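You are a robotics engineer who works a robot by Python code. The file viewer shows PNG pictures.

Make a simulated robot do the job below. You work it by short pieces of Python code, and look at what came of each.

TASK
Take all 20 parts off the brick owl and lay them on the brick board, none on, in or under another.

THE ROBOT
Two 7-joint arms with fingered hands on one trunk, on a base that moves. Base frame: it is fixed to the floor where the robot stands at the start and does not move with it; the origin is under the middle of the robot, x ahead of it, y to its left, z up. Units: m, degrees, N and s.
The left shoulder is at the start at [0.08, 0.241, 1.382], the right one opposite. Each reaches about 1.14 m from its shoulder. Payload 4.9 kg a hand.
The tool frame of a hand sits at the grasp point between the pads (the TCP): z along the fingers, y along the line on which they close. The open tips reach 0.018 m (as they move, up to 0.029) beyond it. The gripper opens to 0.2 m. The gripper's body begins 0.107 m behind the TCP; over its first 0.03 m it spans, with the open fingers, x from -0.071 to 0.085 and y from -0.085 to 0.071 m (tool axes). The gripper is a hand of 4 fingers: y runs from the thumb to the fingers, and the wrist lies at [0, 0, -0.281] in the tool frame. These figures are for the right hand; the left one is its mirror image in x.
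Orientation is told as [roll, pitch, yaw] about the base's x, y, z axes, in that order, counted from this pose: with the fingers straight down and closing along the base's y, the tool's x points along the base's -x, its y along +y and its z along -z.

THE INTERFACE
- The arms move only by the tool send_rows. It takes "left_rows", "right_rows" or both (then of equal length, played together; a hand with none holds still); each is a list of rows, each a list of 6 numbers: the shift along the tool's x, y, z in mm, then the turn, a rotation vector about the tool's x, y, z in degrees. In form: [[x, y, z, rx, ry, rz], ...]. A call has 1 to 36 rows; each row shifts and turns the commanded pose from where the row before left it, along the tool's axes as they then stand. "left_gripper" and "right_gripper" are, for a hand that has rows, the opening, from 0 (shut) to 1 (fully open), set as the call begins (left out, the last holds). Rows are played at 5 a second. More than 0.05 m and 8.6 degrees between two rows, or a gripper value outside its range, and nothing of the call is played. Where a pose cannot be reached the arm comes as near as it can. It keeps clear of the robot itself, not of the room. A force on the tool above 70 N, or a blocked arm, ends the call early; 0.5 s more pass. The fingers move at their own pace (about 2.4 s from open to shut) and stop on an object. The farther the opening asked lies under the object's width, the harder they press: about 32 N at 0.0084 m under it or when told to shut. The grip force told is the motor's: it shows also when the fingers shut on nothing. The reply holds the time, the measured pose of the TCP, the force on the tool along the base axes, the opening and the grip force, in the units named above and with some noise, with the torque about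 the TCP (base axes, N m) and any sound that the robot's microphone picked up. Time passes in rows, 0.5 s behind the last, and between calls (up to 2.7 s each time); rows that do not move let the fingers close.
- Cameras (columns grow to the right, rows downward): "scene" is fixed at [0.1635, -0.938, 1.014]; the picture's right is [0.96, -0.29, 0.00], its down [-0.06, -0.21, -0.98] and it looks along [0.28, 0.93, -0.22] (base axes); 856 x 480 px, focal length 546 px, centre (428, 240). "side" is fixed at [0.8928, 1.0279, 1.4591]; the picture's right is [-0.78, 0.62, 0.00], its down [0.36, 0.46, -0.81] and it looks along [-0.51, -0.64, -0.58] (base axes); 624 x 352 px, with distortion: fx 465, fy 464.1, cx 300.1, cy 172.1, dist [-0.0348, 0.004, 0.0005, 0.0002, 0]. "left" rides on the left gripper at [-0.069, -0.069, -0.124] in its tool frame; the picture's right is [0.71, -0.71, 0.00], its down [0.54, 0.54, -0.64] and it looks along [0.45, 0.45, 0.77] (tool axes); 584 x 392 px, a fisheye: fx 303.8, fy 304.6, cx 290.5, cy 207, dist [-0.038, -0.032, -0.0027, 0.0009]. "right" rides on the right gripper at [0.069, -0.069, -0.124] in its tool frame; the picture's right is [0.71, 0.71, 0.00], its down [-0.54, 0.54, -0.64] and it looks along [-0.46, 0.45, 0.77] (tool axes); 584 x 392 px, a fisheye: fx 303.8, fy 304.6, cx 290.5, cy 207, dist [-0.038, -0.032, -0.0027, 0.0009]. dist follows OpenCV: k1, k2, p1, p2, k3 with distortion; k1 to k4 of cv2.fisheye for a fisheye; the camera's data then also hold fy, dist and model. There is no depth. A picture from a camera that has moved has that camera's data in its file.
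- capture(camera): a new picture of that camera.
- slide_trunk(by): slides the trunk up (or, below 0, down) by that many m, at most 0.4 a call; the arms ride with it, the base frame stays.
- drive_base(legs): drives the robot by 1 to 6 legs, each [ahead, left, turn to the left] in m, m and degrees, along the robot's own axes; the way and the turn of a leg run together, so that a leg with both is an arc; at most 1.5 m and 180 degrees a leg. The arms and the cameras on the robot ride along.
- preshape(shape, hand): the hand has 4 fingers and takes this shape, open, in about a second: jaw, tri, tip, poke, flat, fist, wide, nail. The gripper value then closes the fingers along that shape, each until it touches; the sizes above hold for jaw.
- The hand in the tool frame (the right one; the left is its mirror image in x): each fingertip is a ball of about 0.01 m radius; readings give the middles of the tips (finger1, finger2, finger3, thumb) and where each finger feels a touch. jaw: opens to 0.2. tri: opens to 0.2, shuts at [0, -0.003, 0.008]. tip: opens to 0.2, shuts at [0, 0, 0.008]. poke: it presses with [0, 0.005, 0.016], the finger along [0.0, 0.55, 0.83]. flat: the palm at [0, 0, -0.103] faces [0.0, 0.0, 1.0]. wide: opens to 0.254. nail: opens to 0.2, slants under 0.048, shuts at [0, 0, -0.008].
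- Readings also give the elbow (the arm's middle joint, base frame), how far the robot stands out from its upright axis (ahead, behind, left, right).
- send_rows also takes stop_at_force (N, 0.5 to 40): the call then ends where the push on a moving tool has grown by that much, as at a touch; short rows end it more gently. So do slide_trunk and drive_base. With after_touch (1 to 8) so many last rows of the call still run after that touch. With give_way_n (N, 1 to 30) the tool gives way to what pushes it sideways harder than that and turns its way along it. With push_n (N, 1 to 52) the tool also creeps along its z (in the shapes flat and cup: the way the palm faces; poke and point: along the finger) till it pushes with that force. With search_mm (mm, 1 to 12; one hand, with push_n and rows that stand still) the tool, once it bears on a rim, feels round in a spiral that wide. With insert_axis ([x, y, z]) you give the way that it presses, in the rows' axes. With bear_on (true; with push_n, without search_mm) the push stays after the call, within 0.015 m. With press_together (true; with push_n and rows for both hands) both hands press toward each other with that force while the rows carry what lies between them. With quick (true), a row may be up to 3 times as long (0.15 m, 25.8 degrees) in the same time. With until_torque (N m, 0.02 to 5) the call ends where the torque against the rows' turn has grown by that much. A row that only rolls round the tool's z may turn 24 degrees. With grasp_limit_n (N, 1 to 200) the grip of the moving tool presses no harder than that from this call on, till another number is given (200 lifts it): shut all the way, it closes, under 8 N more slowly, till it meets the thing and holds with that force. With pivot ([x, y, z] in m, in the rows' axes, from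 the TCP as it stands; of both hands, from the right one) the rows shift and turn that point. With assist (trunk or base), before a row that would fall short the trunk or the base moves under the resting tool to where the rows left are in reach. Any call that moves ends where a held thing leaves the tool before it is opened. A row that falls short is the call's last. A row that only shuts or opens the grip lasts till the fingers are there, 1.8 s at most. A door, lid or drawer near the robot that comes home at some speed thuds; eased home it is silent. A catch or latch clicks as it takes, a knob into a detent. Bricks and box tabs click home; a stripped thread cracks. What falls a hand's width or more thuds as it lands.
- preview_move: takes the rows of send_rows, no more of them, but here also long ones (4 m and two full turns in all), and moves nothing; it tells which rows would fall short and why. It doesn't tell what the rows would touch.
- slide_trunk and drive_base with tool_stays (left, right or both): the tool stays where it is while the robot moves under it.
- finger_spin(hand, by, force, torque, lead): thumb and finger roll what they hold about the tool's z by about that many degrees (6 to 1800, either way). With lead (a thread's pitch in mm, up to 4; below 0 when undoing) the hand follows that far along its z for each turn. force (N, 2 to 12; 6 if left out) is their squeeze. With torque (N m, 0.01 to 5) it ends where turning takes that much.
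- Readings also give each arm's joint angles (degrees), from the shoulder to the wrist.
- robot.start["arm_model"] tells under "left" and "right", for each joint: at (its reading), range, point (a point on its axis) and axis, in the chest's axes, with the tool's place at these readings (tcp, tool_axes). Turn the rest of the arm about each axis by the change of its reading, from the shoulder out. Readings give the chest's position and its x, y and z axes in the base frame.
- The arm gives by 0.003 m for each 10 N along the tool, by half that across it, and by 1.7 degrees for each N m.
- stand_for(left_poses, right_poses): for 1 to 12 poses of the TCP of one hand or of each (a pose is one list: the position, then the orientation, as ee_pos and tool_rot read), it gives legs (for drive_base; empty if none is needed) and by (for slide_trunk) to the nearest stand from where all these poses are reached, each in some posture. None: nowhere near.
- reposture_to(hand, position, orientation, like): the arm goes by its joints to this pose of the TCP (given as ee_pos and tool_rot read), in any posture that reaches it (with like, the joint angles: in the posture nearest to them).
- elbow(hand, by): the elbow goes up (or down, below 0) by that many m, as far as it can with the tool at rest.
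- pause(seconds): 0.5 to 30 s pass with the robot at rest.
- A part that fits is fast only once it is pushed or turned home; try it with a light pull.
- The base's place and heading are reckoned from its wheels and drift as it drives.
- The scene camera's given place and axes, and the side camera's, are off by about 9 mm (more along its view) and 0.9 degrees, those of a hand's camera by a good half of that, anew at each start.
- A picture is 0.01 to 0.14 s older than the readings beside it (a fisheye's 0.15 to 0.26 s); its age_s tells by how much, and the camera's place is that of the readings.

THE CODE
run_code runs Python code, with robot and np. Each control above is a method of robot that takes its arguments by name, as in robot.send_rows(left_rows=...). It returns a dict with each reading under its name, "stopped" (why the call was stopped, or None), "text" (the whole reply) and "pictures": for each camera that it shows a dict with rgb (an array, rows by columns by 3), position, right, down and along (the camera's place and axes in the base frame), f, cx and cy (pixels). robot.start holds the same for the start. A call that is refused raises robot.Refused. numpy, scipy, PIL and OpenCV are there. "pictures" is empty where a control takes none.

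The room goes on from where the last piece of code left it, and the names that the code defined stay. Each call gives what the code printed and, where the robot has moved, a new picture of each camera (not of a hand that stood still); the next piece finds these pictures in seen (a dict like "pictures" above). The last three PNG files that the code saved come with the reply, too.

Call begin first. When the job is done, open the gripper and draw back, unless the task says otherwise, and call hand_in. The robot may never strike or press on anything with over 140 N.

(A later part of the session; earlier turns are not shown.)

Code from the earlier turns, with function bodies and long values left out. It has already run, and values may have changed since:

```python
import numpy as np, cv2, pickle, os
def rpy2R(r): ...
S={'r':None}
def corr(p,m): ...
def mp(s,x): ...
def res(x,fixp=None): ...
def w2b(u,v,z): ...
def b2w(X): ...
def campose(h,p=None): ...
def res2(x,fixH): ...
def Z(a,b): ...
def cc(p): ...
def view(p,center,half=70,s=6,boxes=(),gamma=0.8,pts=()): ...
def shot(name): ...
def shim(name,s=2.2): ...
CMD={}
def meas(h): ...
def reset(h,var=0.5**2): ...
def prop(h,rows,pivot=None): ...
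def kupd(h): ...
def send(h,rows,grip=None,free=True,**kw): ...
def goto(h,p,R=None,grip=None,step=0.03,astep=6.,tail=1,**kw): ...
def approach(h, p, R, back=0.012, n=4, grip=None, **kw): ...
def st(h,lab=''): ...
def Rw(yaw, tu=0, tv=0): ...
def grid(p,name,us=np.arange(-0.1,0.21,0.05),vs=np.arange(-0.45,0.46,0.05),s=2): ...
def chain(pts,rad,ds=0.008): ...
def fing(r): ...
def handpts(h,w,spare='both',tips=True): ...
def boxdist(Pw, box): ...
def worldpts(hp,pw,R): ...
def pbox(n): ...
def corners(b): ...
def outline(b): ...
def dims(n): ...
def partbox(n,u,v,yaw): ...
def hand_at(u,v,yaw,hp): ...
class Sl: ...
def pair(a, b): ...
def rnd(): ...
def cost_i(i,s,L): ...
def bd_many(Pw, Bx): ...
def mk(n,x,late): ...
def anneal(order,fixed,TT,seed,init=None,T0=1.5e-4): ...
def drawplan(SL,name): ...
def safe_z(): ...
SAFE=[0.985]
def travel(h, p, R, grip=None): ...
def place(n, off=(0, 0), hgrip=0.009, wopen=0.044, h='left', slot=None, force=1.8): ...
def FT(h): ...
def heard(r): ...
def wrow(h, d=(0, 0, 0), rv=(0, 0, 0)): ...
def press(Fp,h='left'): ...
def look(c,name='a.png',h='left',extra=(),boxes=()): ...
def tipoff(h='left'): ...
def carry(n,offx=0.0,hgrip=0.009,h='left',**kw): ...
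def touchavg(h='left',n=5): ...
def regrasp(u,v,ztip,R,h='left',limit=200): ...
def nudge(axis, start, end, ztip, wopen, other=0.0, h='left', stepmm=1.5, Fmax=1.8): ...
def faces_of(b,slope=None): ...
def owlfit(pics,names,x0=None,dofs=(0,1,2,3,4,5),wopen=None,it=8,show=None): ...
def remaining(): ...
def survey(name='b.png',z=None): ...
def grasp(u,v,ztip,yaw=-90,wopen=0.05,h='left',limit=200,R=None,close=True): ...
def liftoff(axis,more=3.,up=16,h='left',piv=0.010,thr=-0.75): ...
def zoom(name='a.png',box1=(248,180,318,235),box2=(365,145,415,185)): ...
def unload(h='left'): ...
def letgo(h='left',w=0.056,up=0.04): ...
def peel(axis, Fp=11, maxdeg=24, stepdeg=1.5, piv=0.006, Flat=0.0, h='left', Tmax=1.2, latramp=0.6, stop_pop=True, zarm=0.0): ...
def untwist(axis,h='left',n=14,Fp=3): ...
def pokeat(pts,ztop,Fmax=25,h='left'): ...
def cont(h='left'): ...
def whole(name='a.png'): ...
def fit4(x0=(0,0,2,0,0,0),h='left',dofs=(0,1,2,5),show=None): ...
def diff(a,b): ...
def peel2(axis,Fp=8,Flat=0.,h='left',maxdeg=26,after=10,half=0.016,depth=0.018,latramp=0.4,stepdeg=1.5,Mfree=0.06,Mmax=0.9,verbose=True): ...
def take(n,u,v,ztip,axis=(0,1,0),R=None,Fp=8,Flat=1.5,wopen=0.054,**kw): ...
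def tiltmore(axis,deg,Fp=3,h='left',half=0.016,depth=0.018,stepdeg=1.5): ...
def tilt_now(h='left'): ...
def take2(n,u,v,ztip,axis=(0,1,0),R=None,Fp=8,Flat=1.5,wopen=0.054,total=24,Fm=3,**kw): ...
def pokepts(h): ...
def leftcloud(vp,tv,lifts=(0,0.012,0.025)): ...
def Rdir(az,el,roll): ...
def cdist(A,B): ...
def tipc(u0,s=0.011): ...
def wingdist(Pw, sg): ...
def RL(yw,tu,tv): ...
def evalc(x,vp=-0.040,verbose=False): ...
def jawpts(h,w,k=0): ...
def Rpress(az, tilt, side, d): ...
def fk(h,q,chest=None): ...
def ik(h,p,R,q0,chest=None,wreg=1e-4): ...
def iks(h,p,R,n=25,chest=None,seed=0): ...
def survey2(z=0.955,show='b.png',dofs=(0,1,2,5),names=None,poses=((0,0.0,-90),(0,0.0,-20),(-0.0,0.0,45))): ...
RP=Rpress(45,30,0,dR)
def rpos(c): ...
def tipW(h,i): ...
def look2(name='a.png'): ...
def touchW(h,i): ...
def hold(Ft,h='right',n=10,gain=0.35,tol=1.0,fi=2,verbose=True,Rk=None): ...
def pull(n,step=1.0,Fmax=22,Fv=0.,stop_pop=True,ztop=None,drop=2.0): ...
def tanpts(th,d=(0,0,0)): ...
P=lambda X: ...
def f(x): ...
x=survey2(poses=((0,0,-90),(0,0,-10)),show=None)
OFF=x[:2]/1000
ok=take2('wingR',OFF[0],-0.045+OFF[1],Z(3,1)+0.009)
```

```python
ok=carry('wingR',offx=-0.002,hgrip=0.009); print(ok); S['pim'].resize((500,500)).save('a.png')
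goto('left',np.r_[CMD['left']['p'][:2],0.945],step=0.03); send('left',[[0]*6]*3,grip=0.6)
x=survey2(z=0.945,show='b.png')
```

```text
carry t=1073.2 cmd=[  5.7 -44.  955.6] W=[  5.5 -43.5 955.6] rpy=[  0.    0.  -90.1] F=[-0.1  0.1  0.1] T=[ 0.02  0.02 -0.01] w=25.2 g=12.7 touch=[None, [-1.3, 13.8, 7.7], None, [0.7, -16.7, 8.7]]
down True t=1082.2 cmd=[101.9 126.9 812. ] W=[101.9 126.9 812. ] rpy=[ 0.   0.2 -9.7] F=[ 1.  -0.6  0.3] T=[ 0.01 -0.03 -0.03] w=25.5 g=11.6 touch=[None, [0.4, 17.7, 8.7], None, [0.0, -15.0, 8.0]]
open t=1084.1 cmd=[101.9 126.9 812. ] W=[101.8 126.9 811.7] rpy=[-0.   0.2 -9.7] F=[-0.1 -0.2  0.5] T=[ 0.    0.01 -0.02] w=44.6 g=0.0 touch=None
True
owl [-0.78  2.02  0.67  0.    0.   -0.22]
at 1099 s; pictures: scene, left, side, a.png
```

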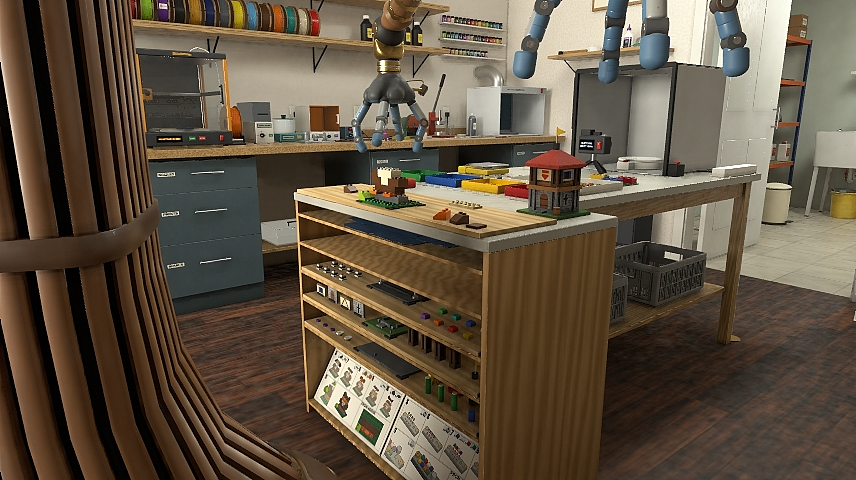

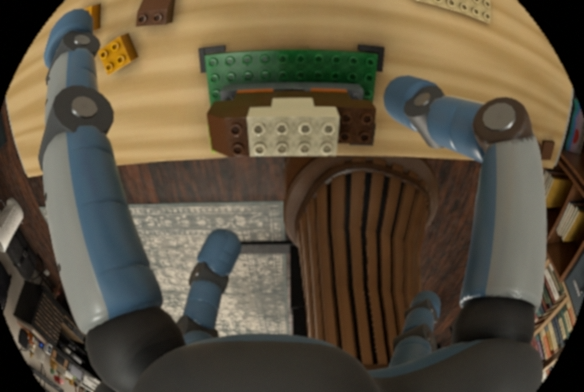

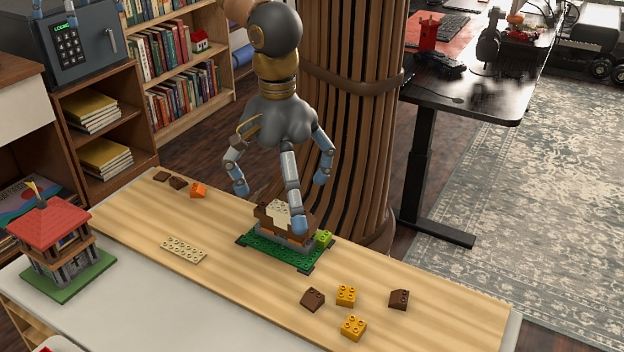

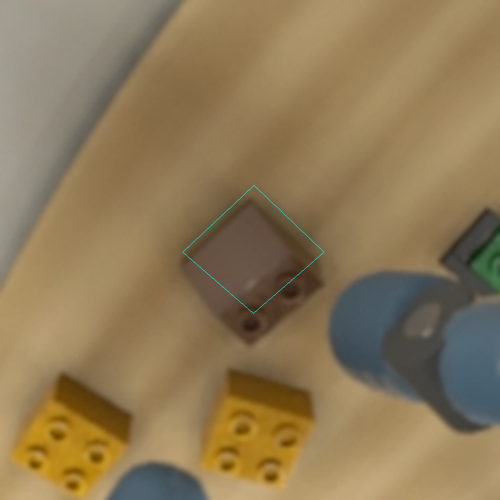

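```python
OFF=np.array([-0.0006,0.0022])
ok=take2('wingL',OFF[0],0.0445+OFF[1],Z(3,1)+0.009)
print(ok); whole('b.png')
```

```text
at t=1110.3 cmd=[ -0.6  46.6 878.9] W=[ -0.9  46.1 878.8] rpy=[ -0.1  -0.2 -89.8] F=[0.5 0.3 0.1] T=[0.02 0.02 0.03] w=54.2 g=0.1 touch=None
shut t=1112.6 cmd=[ -0.6  46.6 878.9] W=[ -0.9  45.9 878.6] rpy=[ -0.   -0.2 -89.8] F=[ 0.1 -0.1 -0. ] T=[ 0.01  0.01 -0.01] w=28.0 g=32.2 touch=[None, [-0.7, 16.0, 7.1], None, [0.3, -15.6, 6.7]]
pressed t=1114.8 cmd=[ -0.6  46.6 873.9] W=[ -1.1  46.8 876.8] rpy=[  0.1  -0.2 -89.9] F=[1.6 0.5 7.7] T=[-0.03 -0.04  0.04] w=28.8 g=31.8 touch=[None, [0.3, 15.9, 7.1], None, [0.3, -14.1, 6.7]]
   a=1.5 Fl=0.4 Fz=7.2 M=-0.01 w=28.8 z=876.8 
   a=3.0 Fl=0.4 Fz=7.5 M=0.02 w=29.1 z=876.9 
   a=4.5 Fl=0.7 Fz=7.2 M=0.07 w=29.2 z=876.7 
   a=6.0 Fl=1.2 Fz=7.4 M=0.11 w=29.3 z=876.7 
   a=7.5 Fl=2.1 Fz=7.5 M=0.14 w=29.3 z=876.8 
   a=9.0 Fl=2.7 Fz=7.5 M=0.13 w=29.3 z=877.1 pop
   a=10.5 Fl=1.0 Fz=9.8 M=0.09 w=29.4 z=876.9 
   a=12.0 Fl=0.1 Fz=9.0 M=0.15 w=29.6 z=877.5 
   a=13.5 Fl=1.4 Fz=8.3 M=0.16 w=29.6 z=877.4 
   a=15.0 Fl=1.9 Fz=9.1 M=0.04 w=30.0 z=878.5 
   a=16.5 Fl=1.0 Fz=9.8 M=-0.02 w=30.0 z=879.1 
  more [(-0.3, 8.5, 0.14, ''), (-1.6, 7.9, 0.1, ''), (0.5, 6.0, 0.08, ''), (0.2, 5.6, 0.03, ''), (2.2, 3.2, 0.08, '')]
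  lift Fz [1.2, -0.3, 0.2, -0.1, -0.1, -0.1, 0.1, -0.1]
lifted t=1134.9 cmd=[  5.7  46.7 892.1] W=[  4.   46.6 890.8] rpy=[-24.1   0.2 -90.1] F=[-0.2  0.4 -0.1] T=[ 0.03 -0.    0.  ] w=28.5 g=31.8 touch=[None, [0.2, 15.4, 8.4], None, [0.8, -15.6, 6.5]]
True
at 1135 s; pictures: scene, left, side, b.png
```

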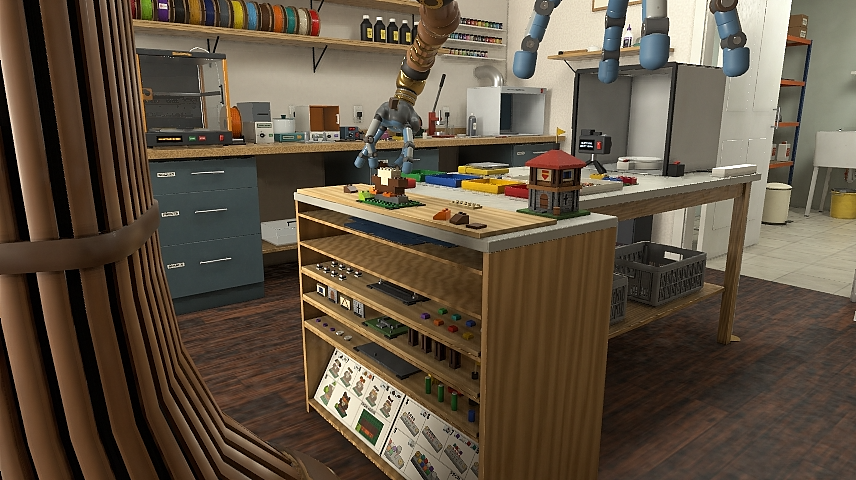

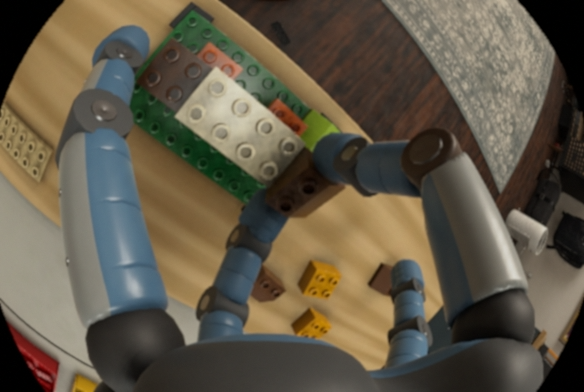

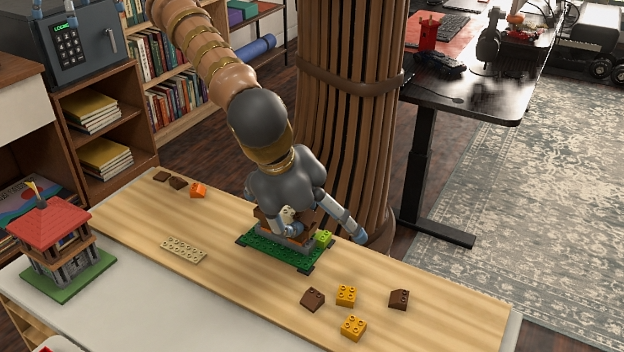

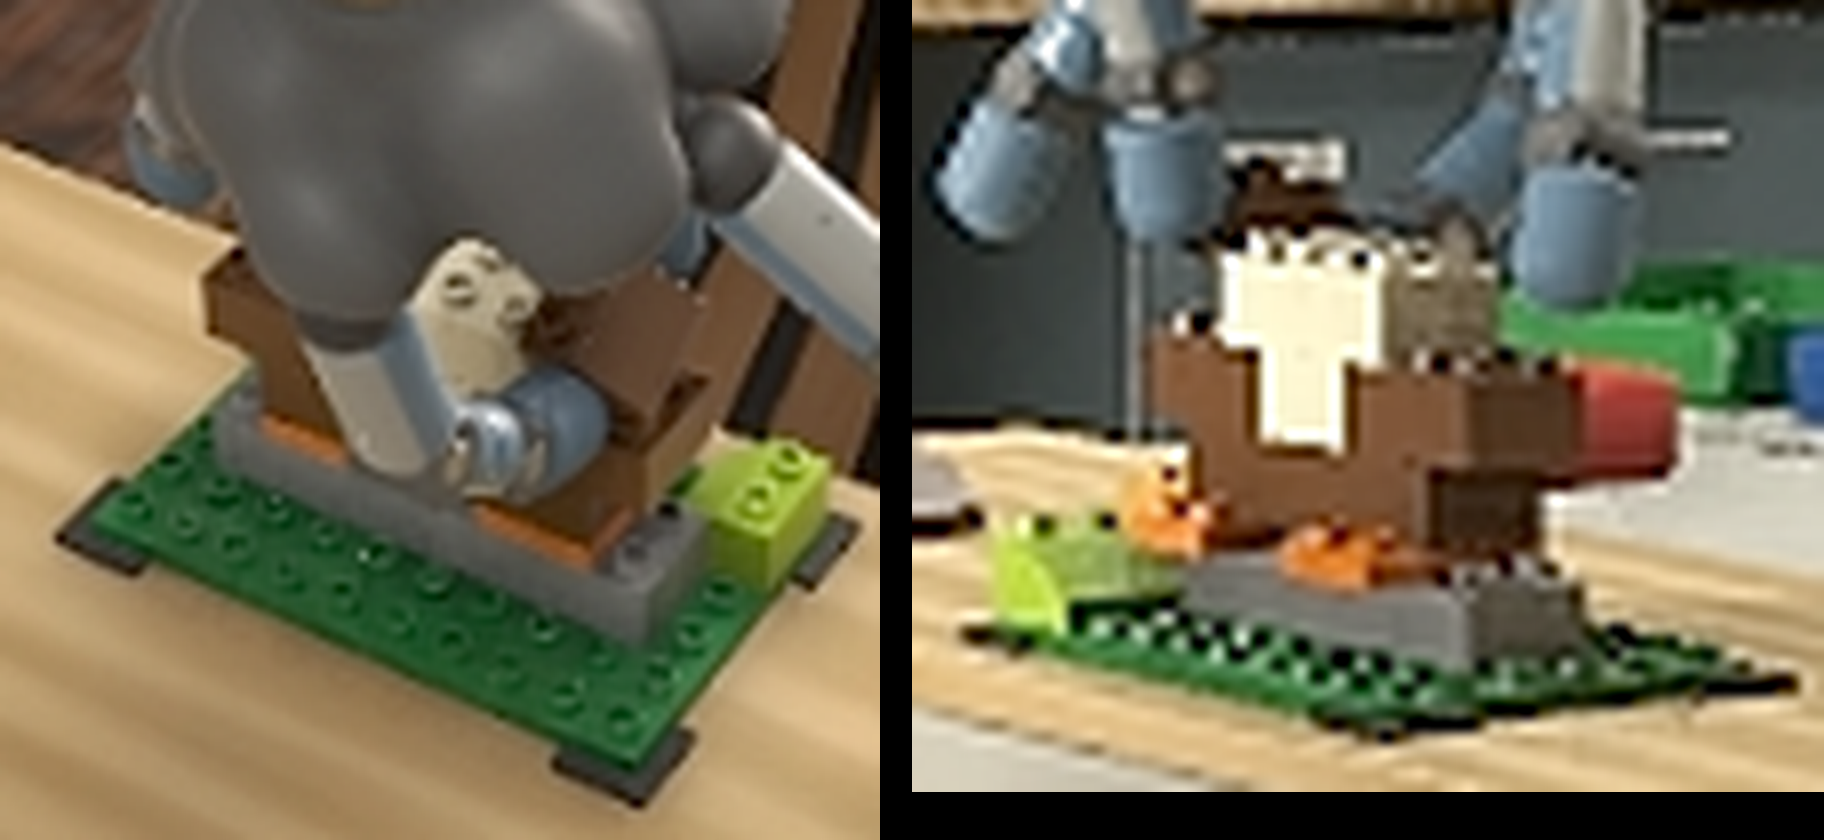

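```python
ok=carry('wingL',offx=0.0035,hgrip=0.009); print(ok); S['pim'].resize((500,500)).save('a.png')
if ok:
    SAFE[0]=0.945
    ok=take2('cr4',OFF[0],OFF[1],Z(3,1)+0.009,Fp=4.5,Flat=3.5,latramp=0.35,maxdeg=24,after=12,total=25)
    print(ok); whole('b.png')
```

```text
carry t=1139.0 cmd=[  5.7  47.  954.8] W=[  5.6  47.1 954.9] rpy=[ -0.2   0.2 -89.8] F=[-0.2  0.1 -0. ] T=[0.05 0.04 0.01] w=28.6 g=12.6 touch=[None, [-0.3, 14.8, 7.8], None, [-0.2, -17.3, 6.8]]
down True t=1148.8 cmd=[  28.5 -285.2  810.9] W=[  28.5 -285.2  810.9] rpy=[ -0.2   0.2 -21.8] F=[-1.  -0.3  0.3] T=[-0.03  0.01 -0.02] w=28.4 g=12.0 touch=[None, [0.1, 16.1, 8.0], None, [0.1, -15.3, 7.2]]
open t=1150.7 cmd=[  28.5 -285.2  810.9] W=[  26.8 -284.8  810.3] rpy=[ -0.2   0.3 -21.8] F=[0.  0.1 0.7] T=[-0.04 -0.01  0.  ] w=43.5 g=0.1 touch=None
True
at t=1164.7 cmd=[ -0.6   2.2 878.8] W=[ -0.3   2.2 877.7] rpy=[  0.1  -0.  -89.9] F=[-0.4  0.6 -0.4] T=[-0.    0.02  0.  ] w=55.8 g=0.1 touch=None
shut t=1167.2 cmd=[ -0.6   2.2 878.8] W=[ -0.2   2.3 877.4] rpy=[  0.1  -0.  -89.9] F=[-0.   0.1  0.1] T=[ 0.01 -0.    0.01] w=29.3 g=31.7 touch=[None, [0.6, 15.7, 7.3], None, [-0.5, -15.0, 7.5]]
pressed t=1168.6 cmd=[ -0.6   2.2 876.3] W=[ -0.2   3.1 877.6] rpy=[  0.1  -0.1 -89.9] F=[-0.7 -0.7  3.2] T=[-0.02  0.04 -0.01] w=29.6 g=31.7 touch=[None, [-0.7, 15.8, 6.3], None, [0.1, -15.6, 7.1]]
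   a=1.5 Fl=-0.4 Fz=2.9 M=0.00 w=29.8 z=877.3 
   a=3.0 Fl=-0.8 Fz=2.6 M=0.08 w=30.1 z=876.1 
   a=4.5 Fl=1.6 Fz=2.5 M=0.13 w=30.0 z=876.8 
   a=6.0 Fl=3.3 Fz=2.8 M=0.19 w=30.1 z=876.8 
   a=7.5 Fl=4.2 Fz=2.8 M=0.18 w=29.8 z=877.1 
   a=9.0 Fl=3.8 Fz=2.5 M=0.23 w=30.1 z=876.8 
   a=10.5 Fl=2.6 Fz=5.8 M=0.25 w=30.1 z=877.1 pop, pop, pop
   a=12.0 Fl=2.1 Fz=4.1 M=0.22 w=30.1 z=877.7 
   a=13.5 Fl=2.5 Fz=5.6 M=0.27 w=30.1 z=877.7 
   a=15.0 Fl=3.1 Fz=5.1 M=0.29 w=30.1 z=878.0 
   a=16.5 Fl=3.8 Fz=6.2 M=0.06 w=29.7 z=879.2 
   a=18.0 Fl=2.7 Fz=7.4 M=0.02 w=29.7 z=879.6 
  more [(1.8, 6.2, 0.11, ''), (1.1, 4.5, 0.25, ''), (0.6, 3.1, 0.19, ''), (0.7, 6.7, 0.05, ''), (1.4, 4.3, 0.05, '')]
  lift Fz [3.4, -0.3, -0.2, -0.5, 0.1, 0.2, 0.2, -0.0]
lifted t=1190.0 cmd=[  4.9   2.6 891.9] W=[  6.2   1.9 893. ] rpy=[-25.5   0.1 -89.9] F=[-0.2  0.1 -0. ] T=[ 0.03 -0.03 -0.03] w=29.7 g=32.7 touch=[None, [-1.3, 16.0, 7.0], None, [-0.3, -14.6, 6.4]]
True
at 1190 s; pictures: scene, left, side, a.png, b.png
```

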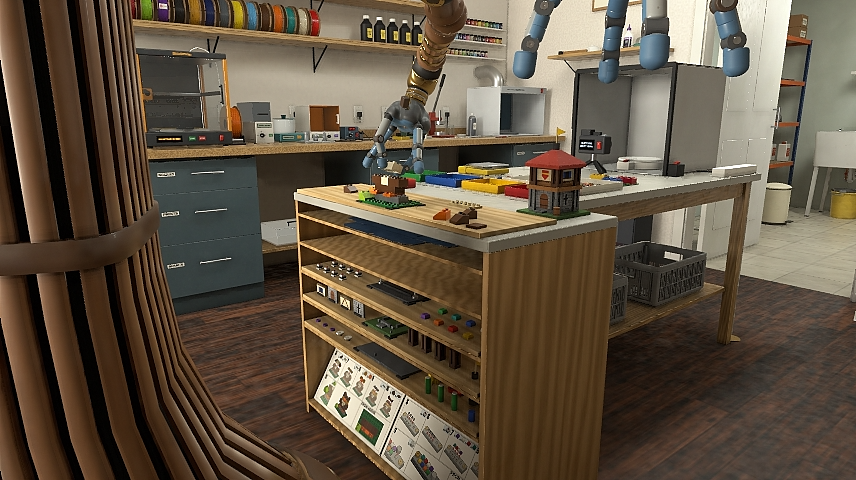

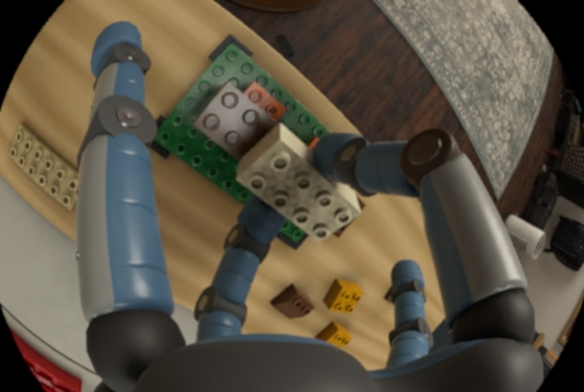

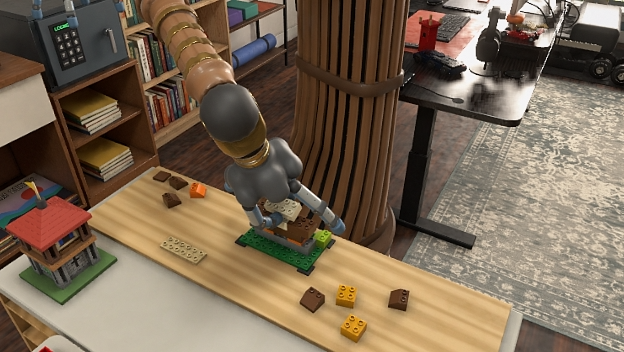

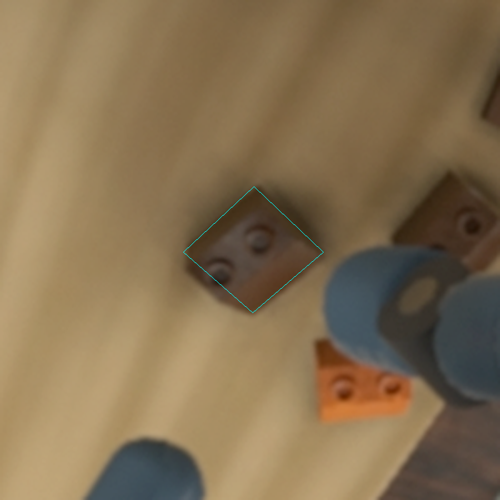

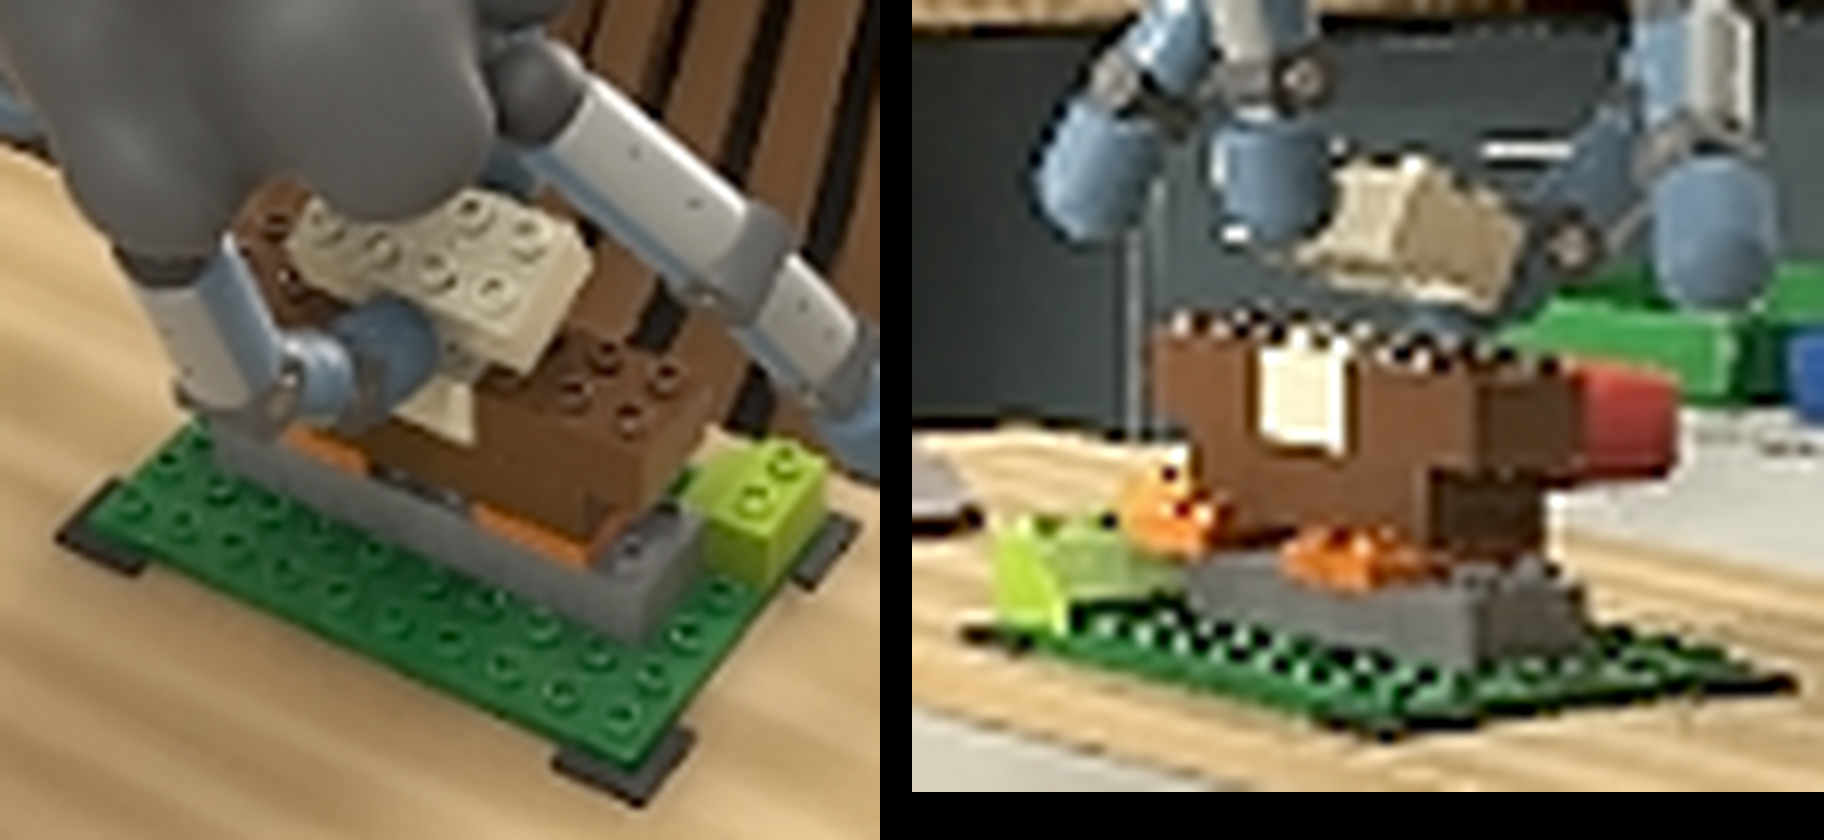

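```python
ok=carry('cr4',offx=0.0,hgrip=0.009); print(ok); S['pim'].resize((500,500)).save('a.png')
if ok:
    SAFE[0]=0.93
    ok=take2('br3R',OFF[0],-0.033+OFF[1],Z(2,1)+0.009,Fp=6.5,Flat=1.5)
    print(ok); whole('b.png')
```

```text
carry t=1194.2 cmd=[  5.    2.6 945.4] W=[  4.8   2.6 945.7] rpy=[ -0.1  -0.1 -89.9] F=[ 0.1 -0.1 -0.2] T=[ 0.03  0.02 -0.02] w=28.9 g=12.9 touch=[None, [-1.3, 14.6, 7.1], None, [-0.4, -15.6, 7.6]]
down True t=1202.7 cmd=[ 108.  -260.4  810.5] W=[ 108.  -260.4  810.5] rpy=[  -0.3    0.2 -131.9] F=[-0.5  0.6  0.2] T=[ 0.01  0.01 -0.01] w=29.5 g=11.6 touch=[None, [-0.3, 17.0, 7.0], None, [0.4, -16.0, 7.9]]
open t=1204.6 cmd=[ 108.  -260.4  810.5] W=[ 109.3 -259.9  810.7] rpy=[  -0.2   -0.1 -132.2] F=[-0.  -0.   0.7] T=[-0.03  0.   -0.02] w=45.7 g=0.0 touch=None
True
at t=1216.2 cmd=[ -0.6 -30.8 859.7] W=[ -0.3 -30.8 859.3] rpy=[ -0.2  -0.1 -89.9] F=[0.2 0.2 0.2] T=[-0.02  0.02  0.04] w=53.2 g=0.2 touch=None
shut t=1218.3 cmd=[ -0.6 -30.8 859.7] W=[ -0.3 -30.7 859. ] rpy=[ -0.2  -0.1 -89.9] F=[0.  0.2 0.2] T=[ 0.03 -0.04 -0.01] w=28.8 g=32.0 touch=[None, [-0.3, 16.2, 6.8], None, [0.3, -15.8, 7.0]]
pressed t=1219.8 cmd=[ -0.6 -30.8 855.8] W=[ -0.6 -31.3 857.3] rpy=[ -0.1   0.  -89.9] F=[ 3. -0.  5.] T=[ 0.    0.   -0.02] w=29.0 g=32.4 touch=[None, [-0.7, 16.3, 6.6], None, [0.1, -16.2, 6.7]]
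   a=1.5 Fl=-0.8 Fz=6.0 M=-0.04 w=29.0 z=857.0 
   a=3.0 Fl=0.0 Fz=6.1 M=0.07 w=29.2 z=855.8 
   a=4.5 Fl=0.6 Fz=3.9 M=0.12 w=29.2 z=856.4 
   a=6.0 Fl=-0.1 Fz=6.2 M=0.16 w=29.2 z=856.6 
   a=7.5 Fl=1.4 Fz=5.8 M=0.11 w=29.3 z=856.8 pop
   a=9.0 Fl=-0.3 Fz=6.4 M=0.10 w=29.3 z=857.3 
   a=10.5 Fl=0.2 Fz=6.8 M=0.09 w=29.8 z=856.6 
   a=12.0 Fl=1.8 Fz=5.8 M=0.17 w=30.1 z=856.9 
   a=13.5 Fl=0.5 Fz=6.7 M=0.07 w=30.1 z=856.8 
   a=15.0 Fl=0.2 Fz=7.2 M=-0.00 w=30.1 z=857.4 
   a=16.5 Fl=1.4 Fz=7.8 M=0.01 w=30.0 z=858.6 
  more [(-0.2, 8.2, 0.09, ''), (1.1, 5.2, 0.14, ''), (0.4, 4.1, 0.11, ''), (0.8, 4.7, 0.03, ''), (0.8, 5.4, 0.09, '')]
  lift Fz [3.9, 0.3, -0.5, 0.2, 0.0, 0.2, -0.3, -0.1]
lifted t=1240.0 cmd=[  5.3 -30.6 872.3] W=[  5.4 -29.8 871.5] rpy=[-23.8  -0.2 -90.1] F=[-0.1  0.2 -0.1] T=[0.01 0.01 0.03] w=29.4 g=32.2 touch=[None, [-0.3, 16.6, 8.0], None, [0.2, -14.7, 5.1]]
True
at 1240 s; pictures: scene, left, side, a.png, b.png
```

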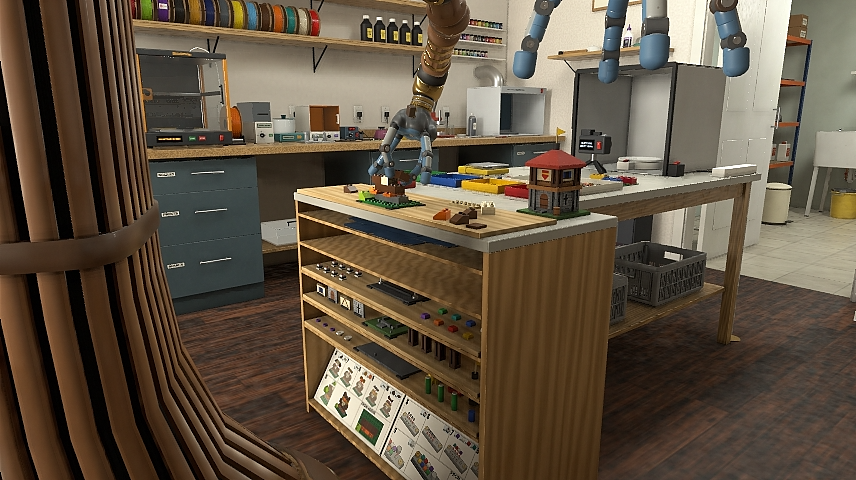

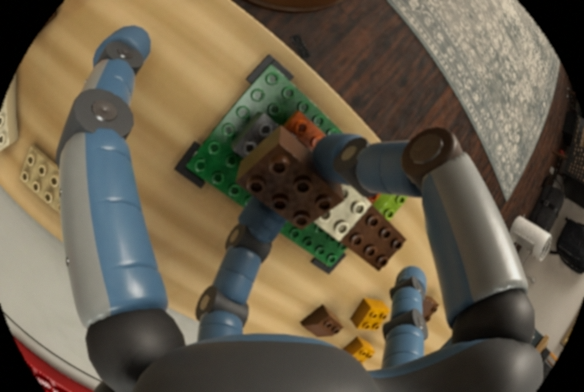

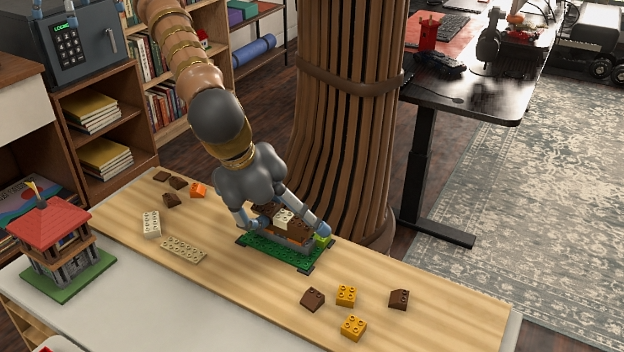

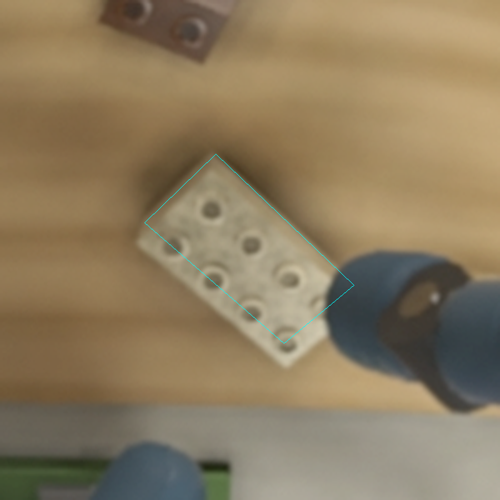

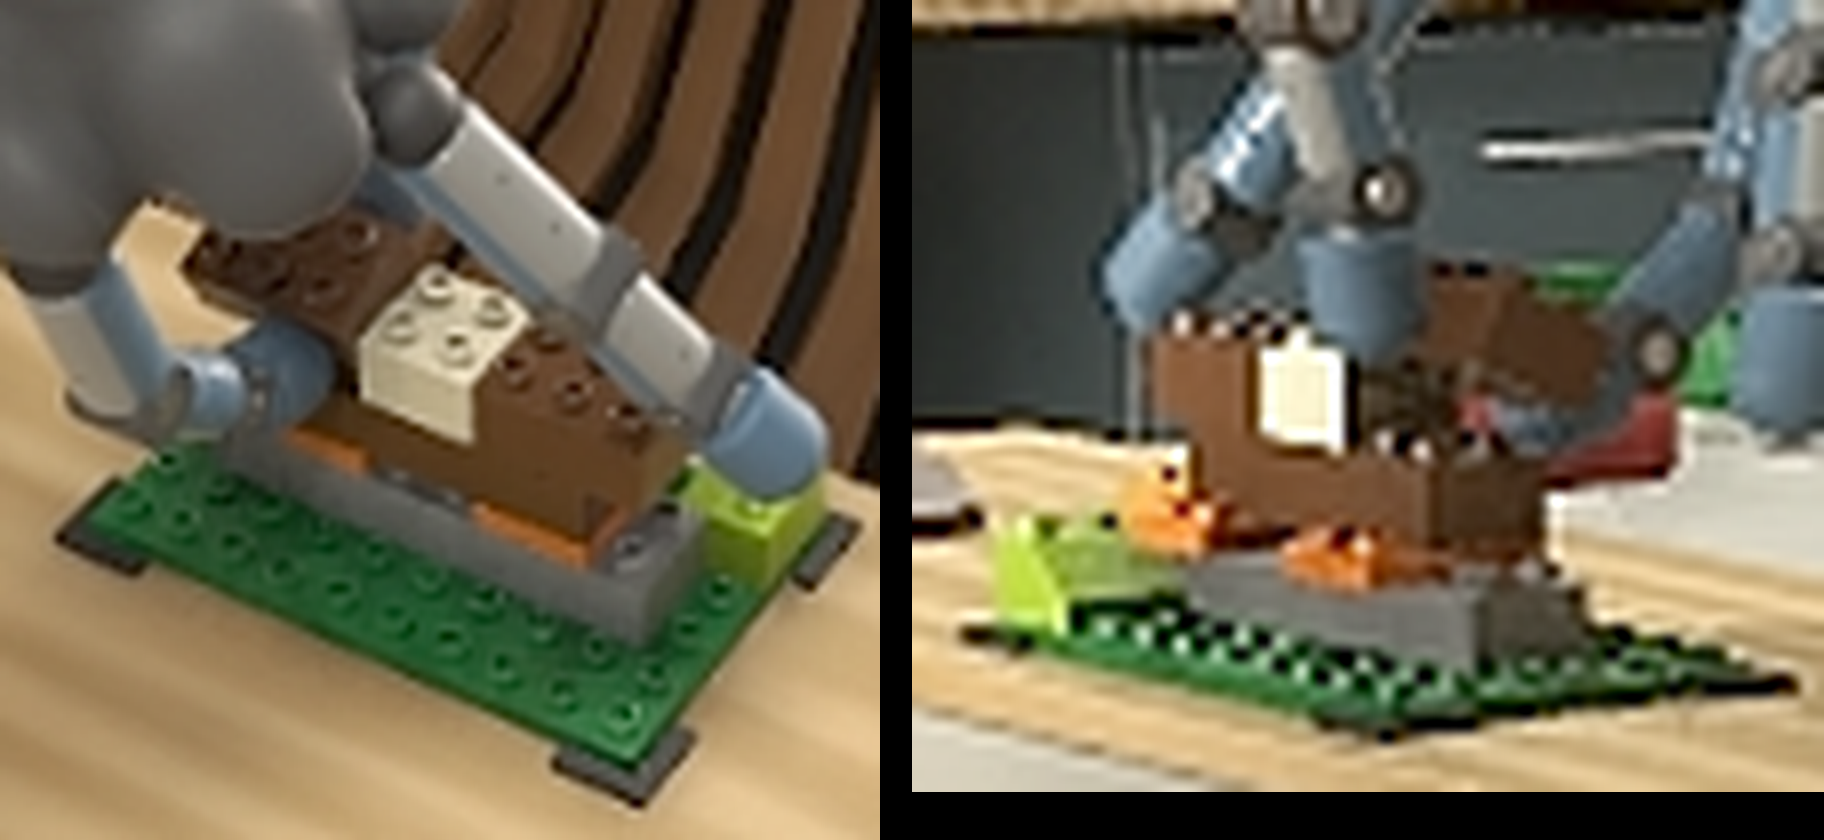

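```python
ok=carry('br3R',offx=-0.007,hgrip=0.008); print(ok); S['pim'].resize((500,500)).save('a.png'); print(S['r']['left_joint angles'])
if ok:
    ok=take2('br3L',OFF[0],0.033+OFF[1],Z(2,1)+0.0095,Fp=6.5,Flat=1.5)
    print(ok); whole('b.png')
```

```text
carry t=1244.3 cmd=[  5.2 -30.6 929.5] W=[  5.  -30.7 928.8] rpy=[  0.   -0.1 -90.2] F=[-0.   0.2 -0.2] T=[0.03 0.01 0.  ] w=28.5 g=13.3 touch=[None, [0.5, 15.3, 6.9], None, [0.2, -17.5, 7.9]]
down True t=1255.3 cmd=[ 98.6 363.2 812.4] W=[ 98.6 363.2 812.4] rpy=[ 0.1  0.2 43.5] F=[-0.  -0.3 -0.2] T=[-0.02 -0.02 -0.01] w=27.7 g=11.8 touch=[None, [0.1, 16.1, 7.6], None, [-0.5, -15.9, 6.4]]
open t=1256.9 cmd=[ 98.6 363.2 812.4] W=[ 98.6 363.2 812.5] rpy=[ 0.1  0.2 43.5] F=[ 0.1 -0.3  0. ] T=[-0.01  0.    0.02] w=43.8 g=0.1 touch=None
True
[23.1, 81.8, 106.5, 73.4, -86.6, -72.1, 55.6]
at t=1271.6 cmd=[ -0.7  35.2 860.2] W=[ -1.3  35.4 859.8] rpy=[ -0.   0. -90.] F=[ 0.1 -0.1 -0.8] T=[ 0.01 -0.04 -0.02] w=54.2 g=0.0 touch=None
shut t=1274.1 cmd=[ -0.7  35.2 860.2] W=[ -1.1  35.3 859.5] rpy=[  0.1   0.  -90. ] F=[ 0.3 -0.1  0.1] T=[ 0.01 -0.04  0.  ] w=28.8 g=31.5 touch=[None, [-0.4, 15.6, 6.5], None, [-0.9, -16.3, 7.3]]
pressed t=1275.5 cmd=[ -0.7  35.2 856.2] W=[ -0.6  35.3 858.9] rpy=[  0.1   0.  -90. ] F=[2.5 0.1 4.9] T=[ 0.02 -0.03  0.03] w=28.8 g=32.4 touch=[None, [-0.5, 16.4, 6.8], None, [0.0, -16.1, 7.5]]
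   a=1.5 Fl=0.8 Fz=5.0 M=0.02 w=28.8 z=858.6 
   a=3.0 Fl=1.2 Fz=5.3 M=0.07 w=28.9 z=857.5 
   a=4.5 Fl=1.1 Fz=6.5 M=0.06 w=29.3 z=857.3 
   a=6.0 Fl=2.2 Fz=7.0 M=0.09 w=29.3 z=857.4 pop
   a=7.5 Fl=1.0 Fz=6.2 M=0.13 w=29.3 z=857.7 
   a=9.0 Fl=0.4 Fz=5.5 M=0.14 w=29.5 z=858.5 
   a=10.5 Fl=1.6 Fz=8.0 M=0.10 w=29.5 z=858.9 
   a=12.0 Fl=-0.3 Fz=8.5 M=0.07 w=29.5 z=858.8 
   a=13.5 Fl=1.2 Fz=6.6 M=0.01 w=29.4 z=859.7 
   a=15.0 Fl=0.1 Fz=8.2 M=0.03 w=29.4 z=860.6 
  more [(0.6, 6.0, 0.11, ''), (1.2, 5.0, 0.16, ''), (0.3, 4.4, 0.07, ''), (0.8, 5.3, 0.05, ''), (1.6, 2.9, 0.03, ''), (-0.3, 5.7, 0.03, '')]
  lift Fz [0.9, -0.0, 0.0, -0.0, 0.1, 0.1, -0.1, 0.1]
lifted t=1295.7 cmd=[  6.6  35.1 873.6] W=[  6.5  34.7 872.6] rpy=[-23.8   0.2 -90. ] F=[-0.1 -0.4  0.1] T=[-0.   -0.01  0.03] w=28.6 g=32.0 touch=[None, [0.7, 15.7, 7.6], None, [-0.1, -16.3, 6.2]]
True
at 1296 s; pictures: scene, left, side, a.png, b.png
```

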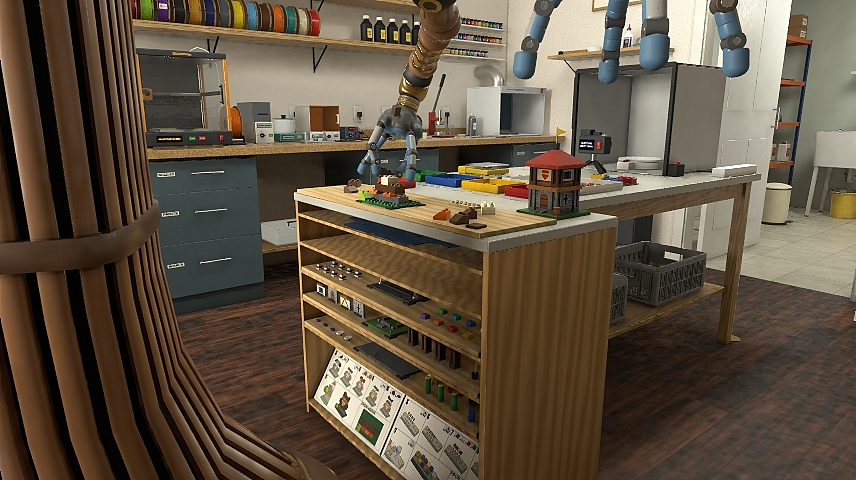

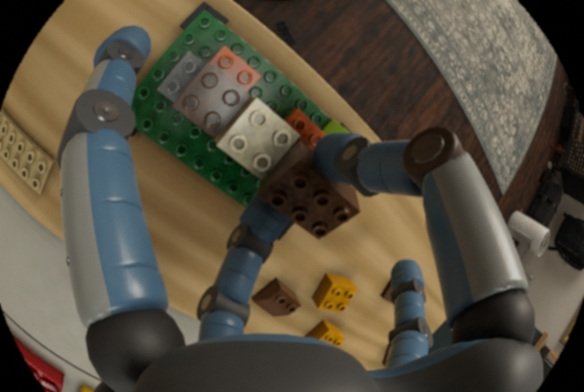

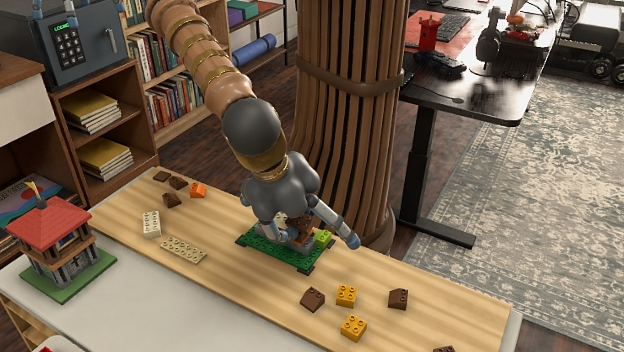

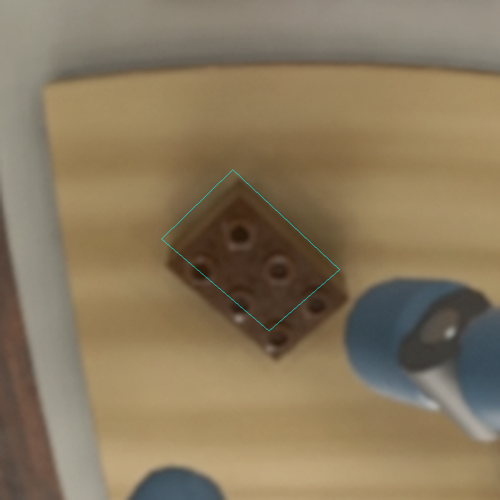

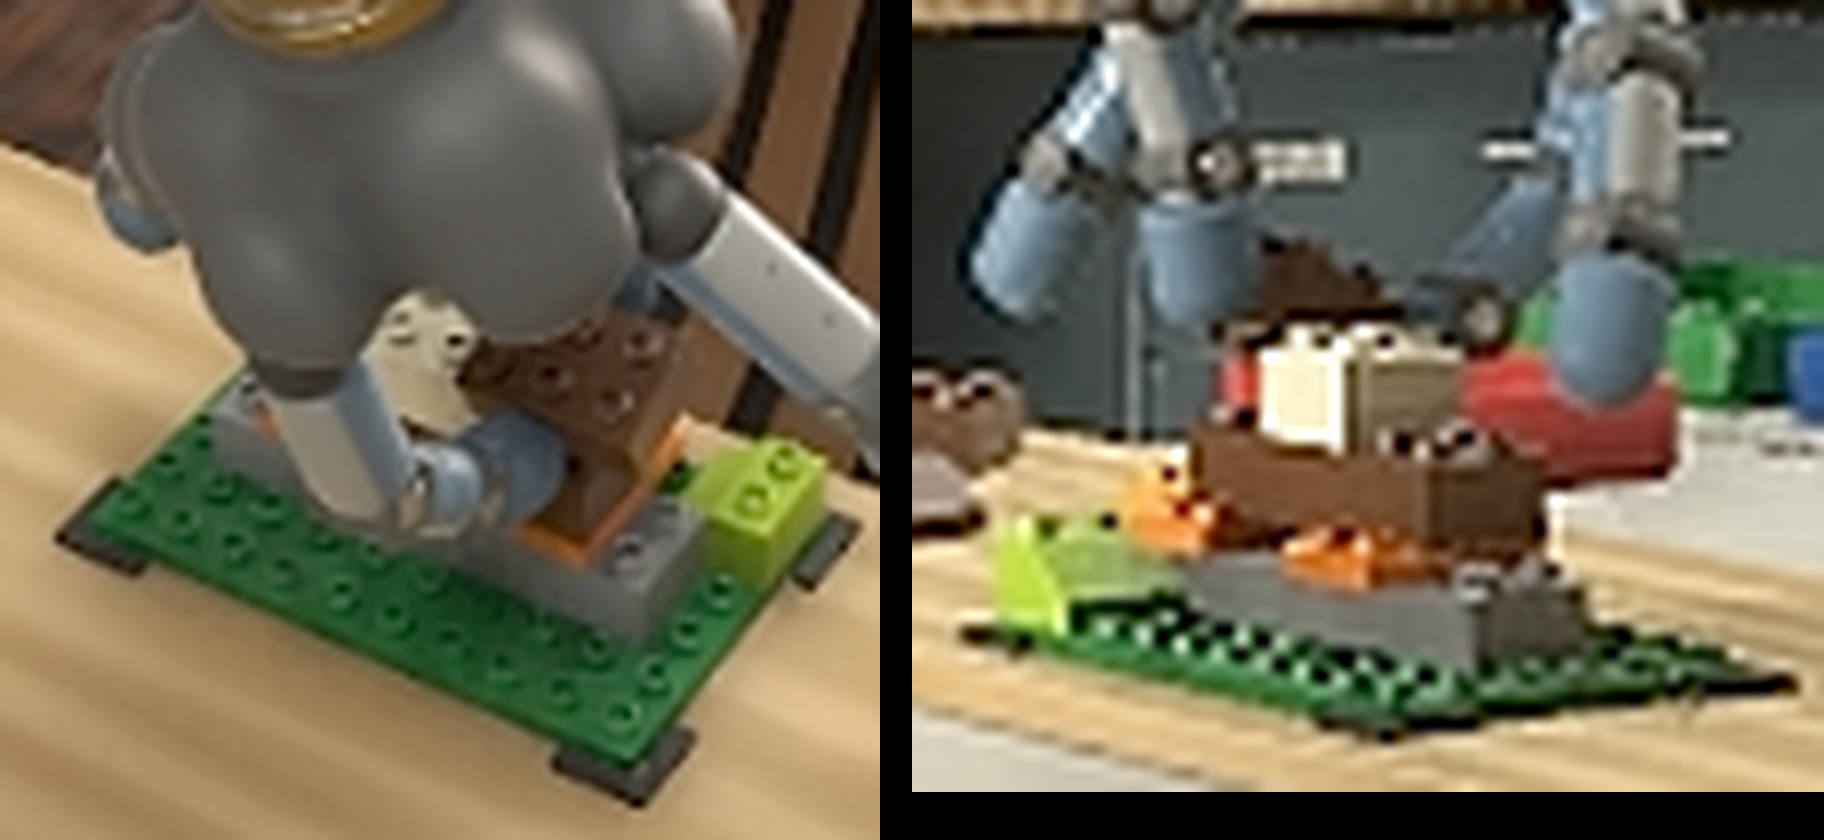

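```python
ok=carry('br3L',offx=0.007,hgrip=0.009); print(ok); S['pim'].resize((500,500)).save('a.png')
if ok:
    ok=take2('cr2',OFF[0],OFF[1],Z(2,1)+0.0095,Fp=6.5,Flat=1.5)
    print(ok); whole('b.png')
```

```text
carry t=1299.3 cmd=[  7.   35.2 929.4] W=[  7.3  35.2 929.3] rpy=[ -0.2   0.2 -90. ] F=[ 0.  -0.1  0.2] T=[-0.01  0.03  0.01] w=27.5 g=12.8 touch=[None, [0.2, 14.4, 7.8], None, [0.4, -17.1, 8.2]]
down True t=1307.8 cmd=[ 32.6 342.7 811.4] W=[ 32.6 342.7 811.4] rpy=[   0.2   -0.  -115.3] F=[-0.3 -0.5 -0.1] T=[-0.01 -0.02  0.02] w=28.4 g=12.2 touch=[None, [1.0, 14.8, 8.0], None, [0.1, -16.1, 6.3]]
open t=1309.6 cmd=[ 32.6 342.7 811.4] W=[ 32.8 343.2 811.9] rpy=[   0.2   -0.  -115.3] F=[-0.1 -0.2  0.1] T=[ 0.01 -0.03  0.  ] w=43.1 g=0.1 touch=None
True
at t=1321.9 cmd=[ -0.4   2.  860.3] W=[  1.3   0.2 860.9] rpy=[  0.1   0.1 -90.1] F=[ 0.4  0.  -0.1] T=[-0.02  0.03  0.01] w=53.0 g=0.0 touch=None
shut t=1324.1 cmd=[ -0.4   2.  860.3] W=[  1.1   0.3 860.6] rpy=[  0.1   0.1 -90.1] F=[ 0. -0.  0.] T=[-0.04 -0.01 -0.04] w=25.6 g=31.7 touch=[None, [-0.1, 15.0, 8.2], None, [-0.4, -17.3, 7.7]]
pressed t=1325.5 cmd=[ -0.4   2.  857.2] W=[  1.1   1.2 858.8] rpy=[  0.2   0.1 -90.1] F=[ 2.1 -1.1  5. ] T=[-0.01 -0.01  0.  ] w=26.3 g=32.5 touch=[None, [-0.5, 14.8, 7.8], None, [-0.6, -15.7, 7.2]]
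   a=1.5 Fl=0.6 Fz=5.4 M=-0.02 w=26.4 z=859.2 
   a=3.0 Fl=0.1 Fz=5.7 M=0.07 w=27.0 z=859.1 
   a=4.5 Fl=1.8 Fz=5.9 M=0.06 w=26.9 z=858.7 
   a=6.0 Fl=1.5 Fz=5.3 M=0.09 w=27.4 z=859.5 pop
   a=7.5 Fl=2.3 Fz=5.2 M=0.13 w=27.5 z=859.3 
   a=9.0 Fl=2.1 Fz=5.6 M=0.09 w=27.4 z=858.9 
   a=10.5 Fl=1.0 Fz=6.4 M=0.09 w=26.9 z=858.7 
   a=12.0 Fl=1.6 Fz=6.0 M=0.15 w=26.9 z=859.1 
   a=13.5 Fl=0.8 Fz=6.4 M=0.02 w=26.9 z=859.1 
   a=15.0 Fl=1.2 Fz=6.6 M=0.02 w=26.4 z=860.6 
  more [(0.7, 6.6, 0.08, ''), (0.8, 4.6, 0.08, ''), (1.5, 4.4, 0.15, ''), (-0.7, 3.9, 0.07, ''), (0.8, 4.1, 0.03, ''), (0.1, 3.9, 0.04, '')]
  lift Fz [1.6, 0.1, 0.3, -0.2, 0.0, 0.2, -0.1, -0.1]
lifted t=1345.8 cmd=[  7.5   0.9 872.8] W=[  9.6   0.9 871.5] rpy=[-23.8   0.1 -90. ] F=[ 0.3  0.  -0.2] T=[ 0.02 -0.03  0.01] w=26.9 g=31.7 touch=[None, [-0.7, 16.3, 7.8], None, [0.6, -15.9, 6.4]]
True
at 1346 s; pictures: scene, left, side, a.png, b.png
```

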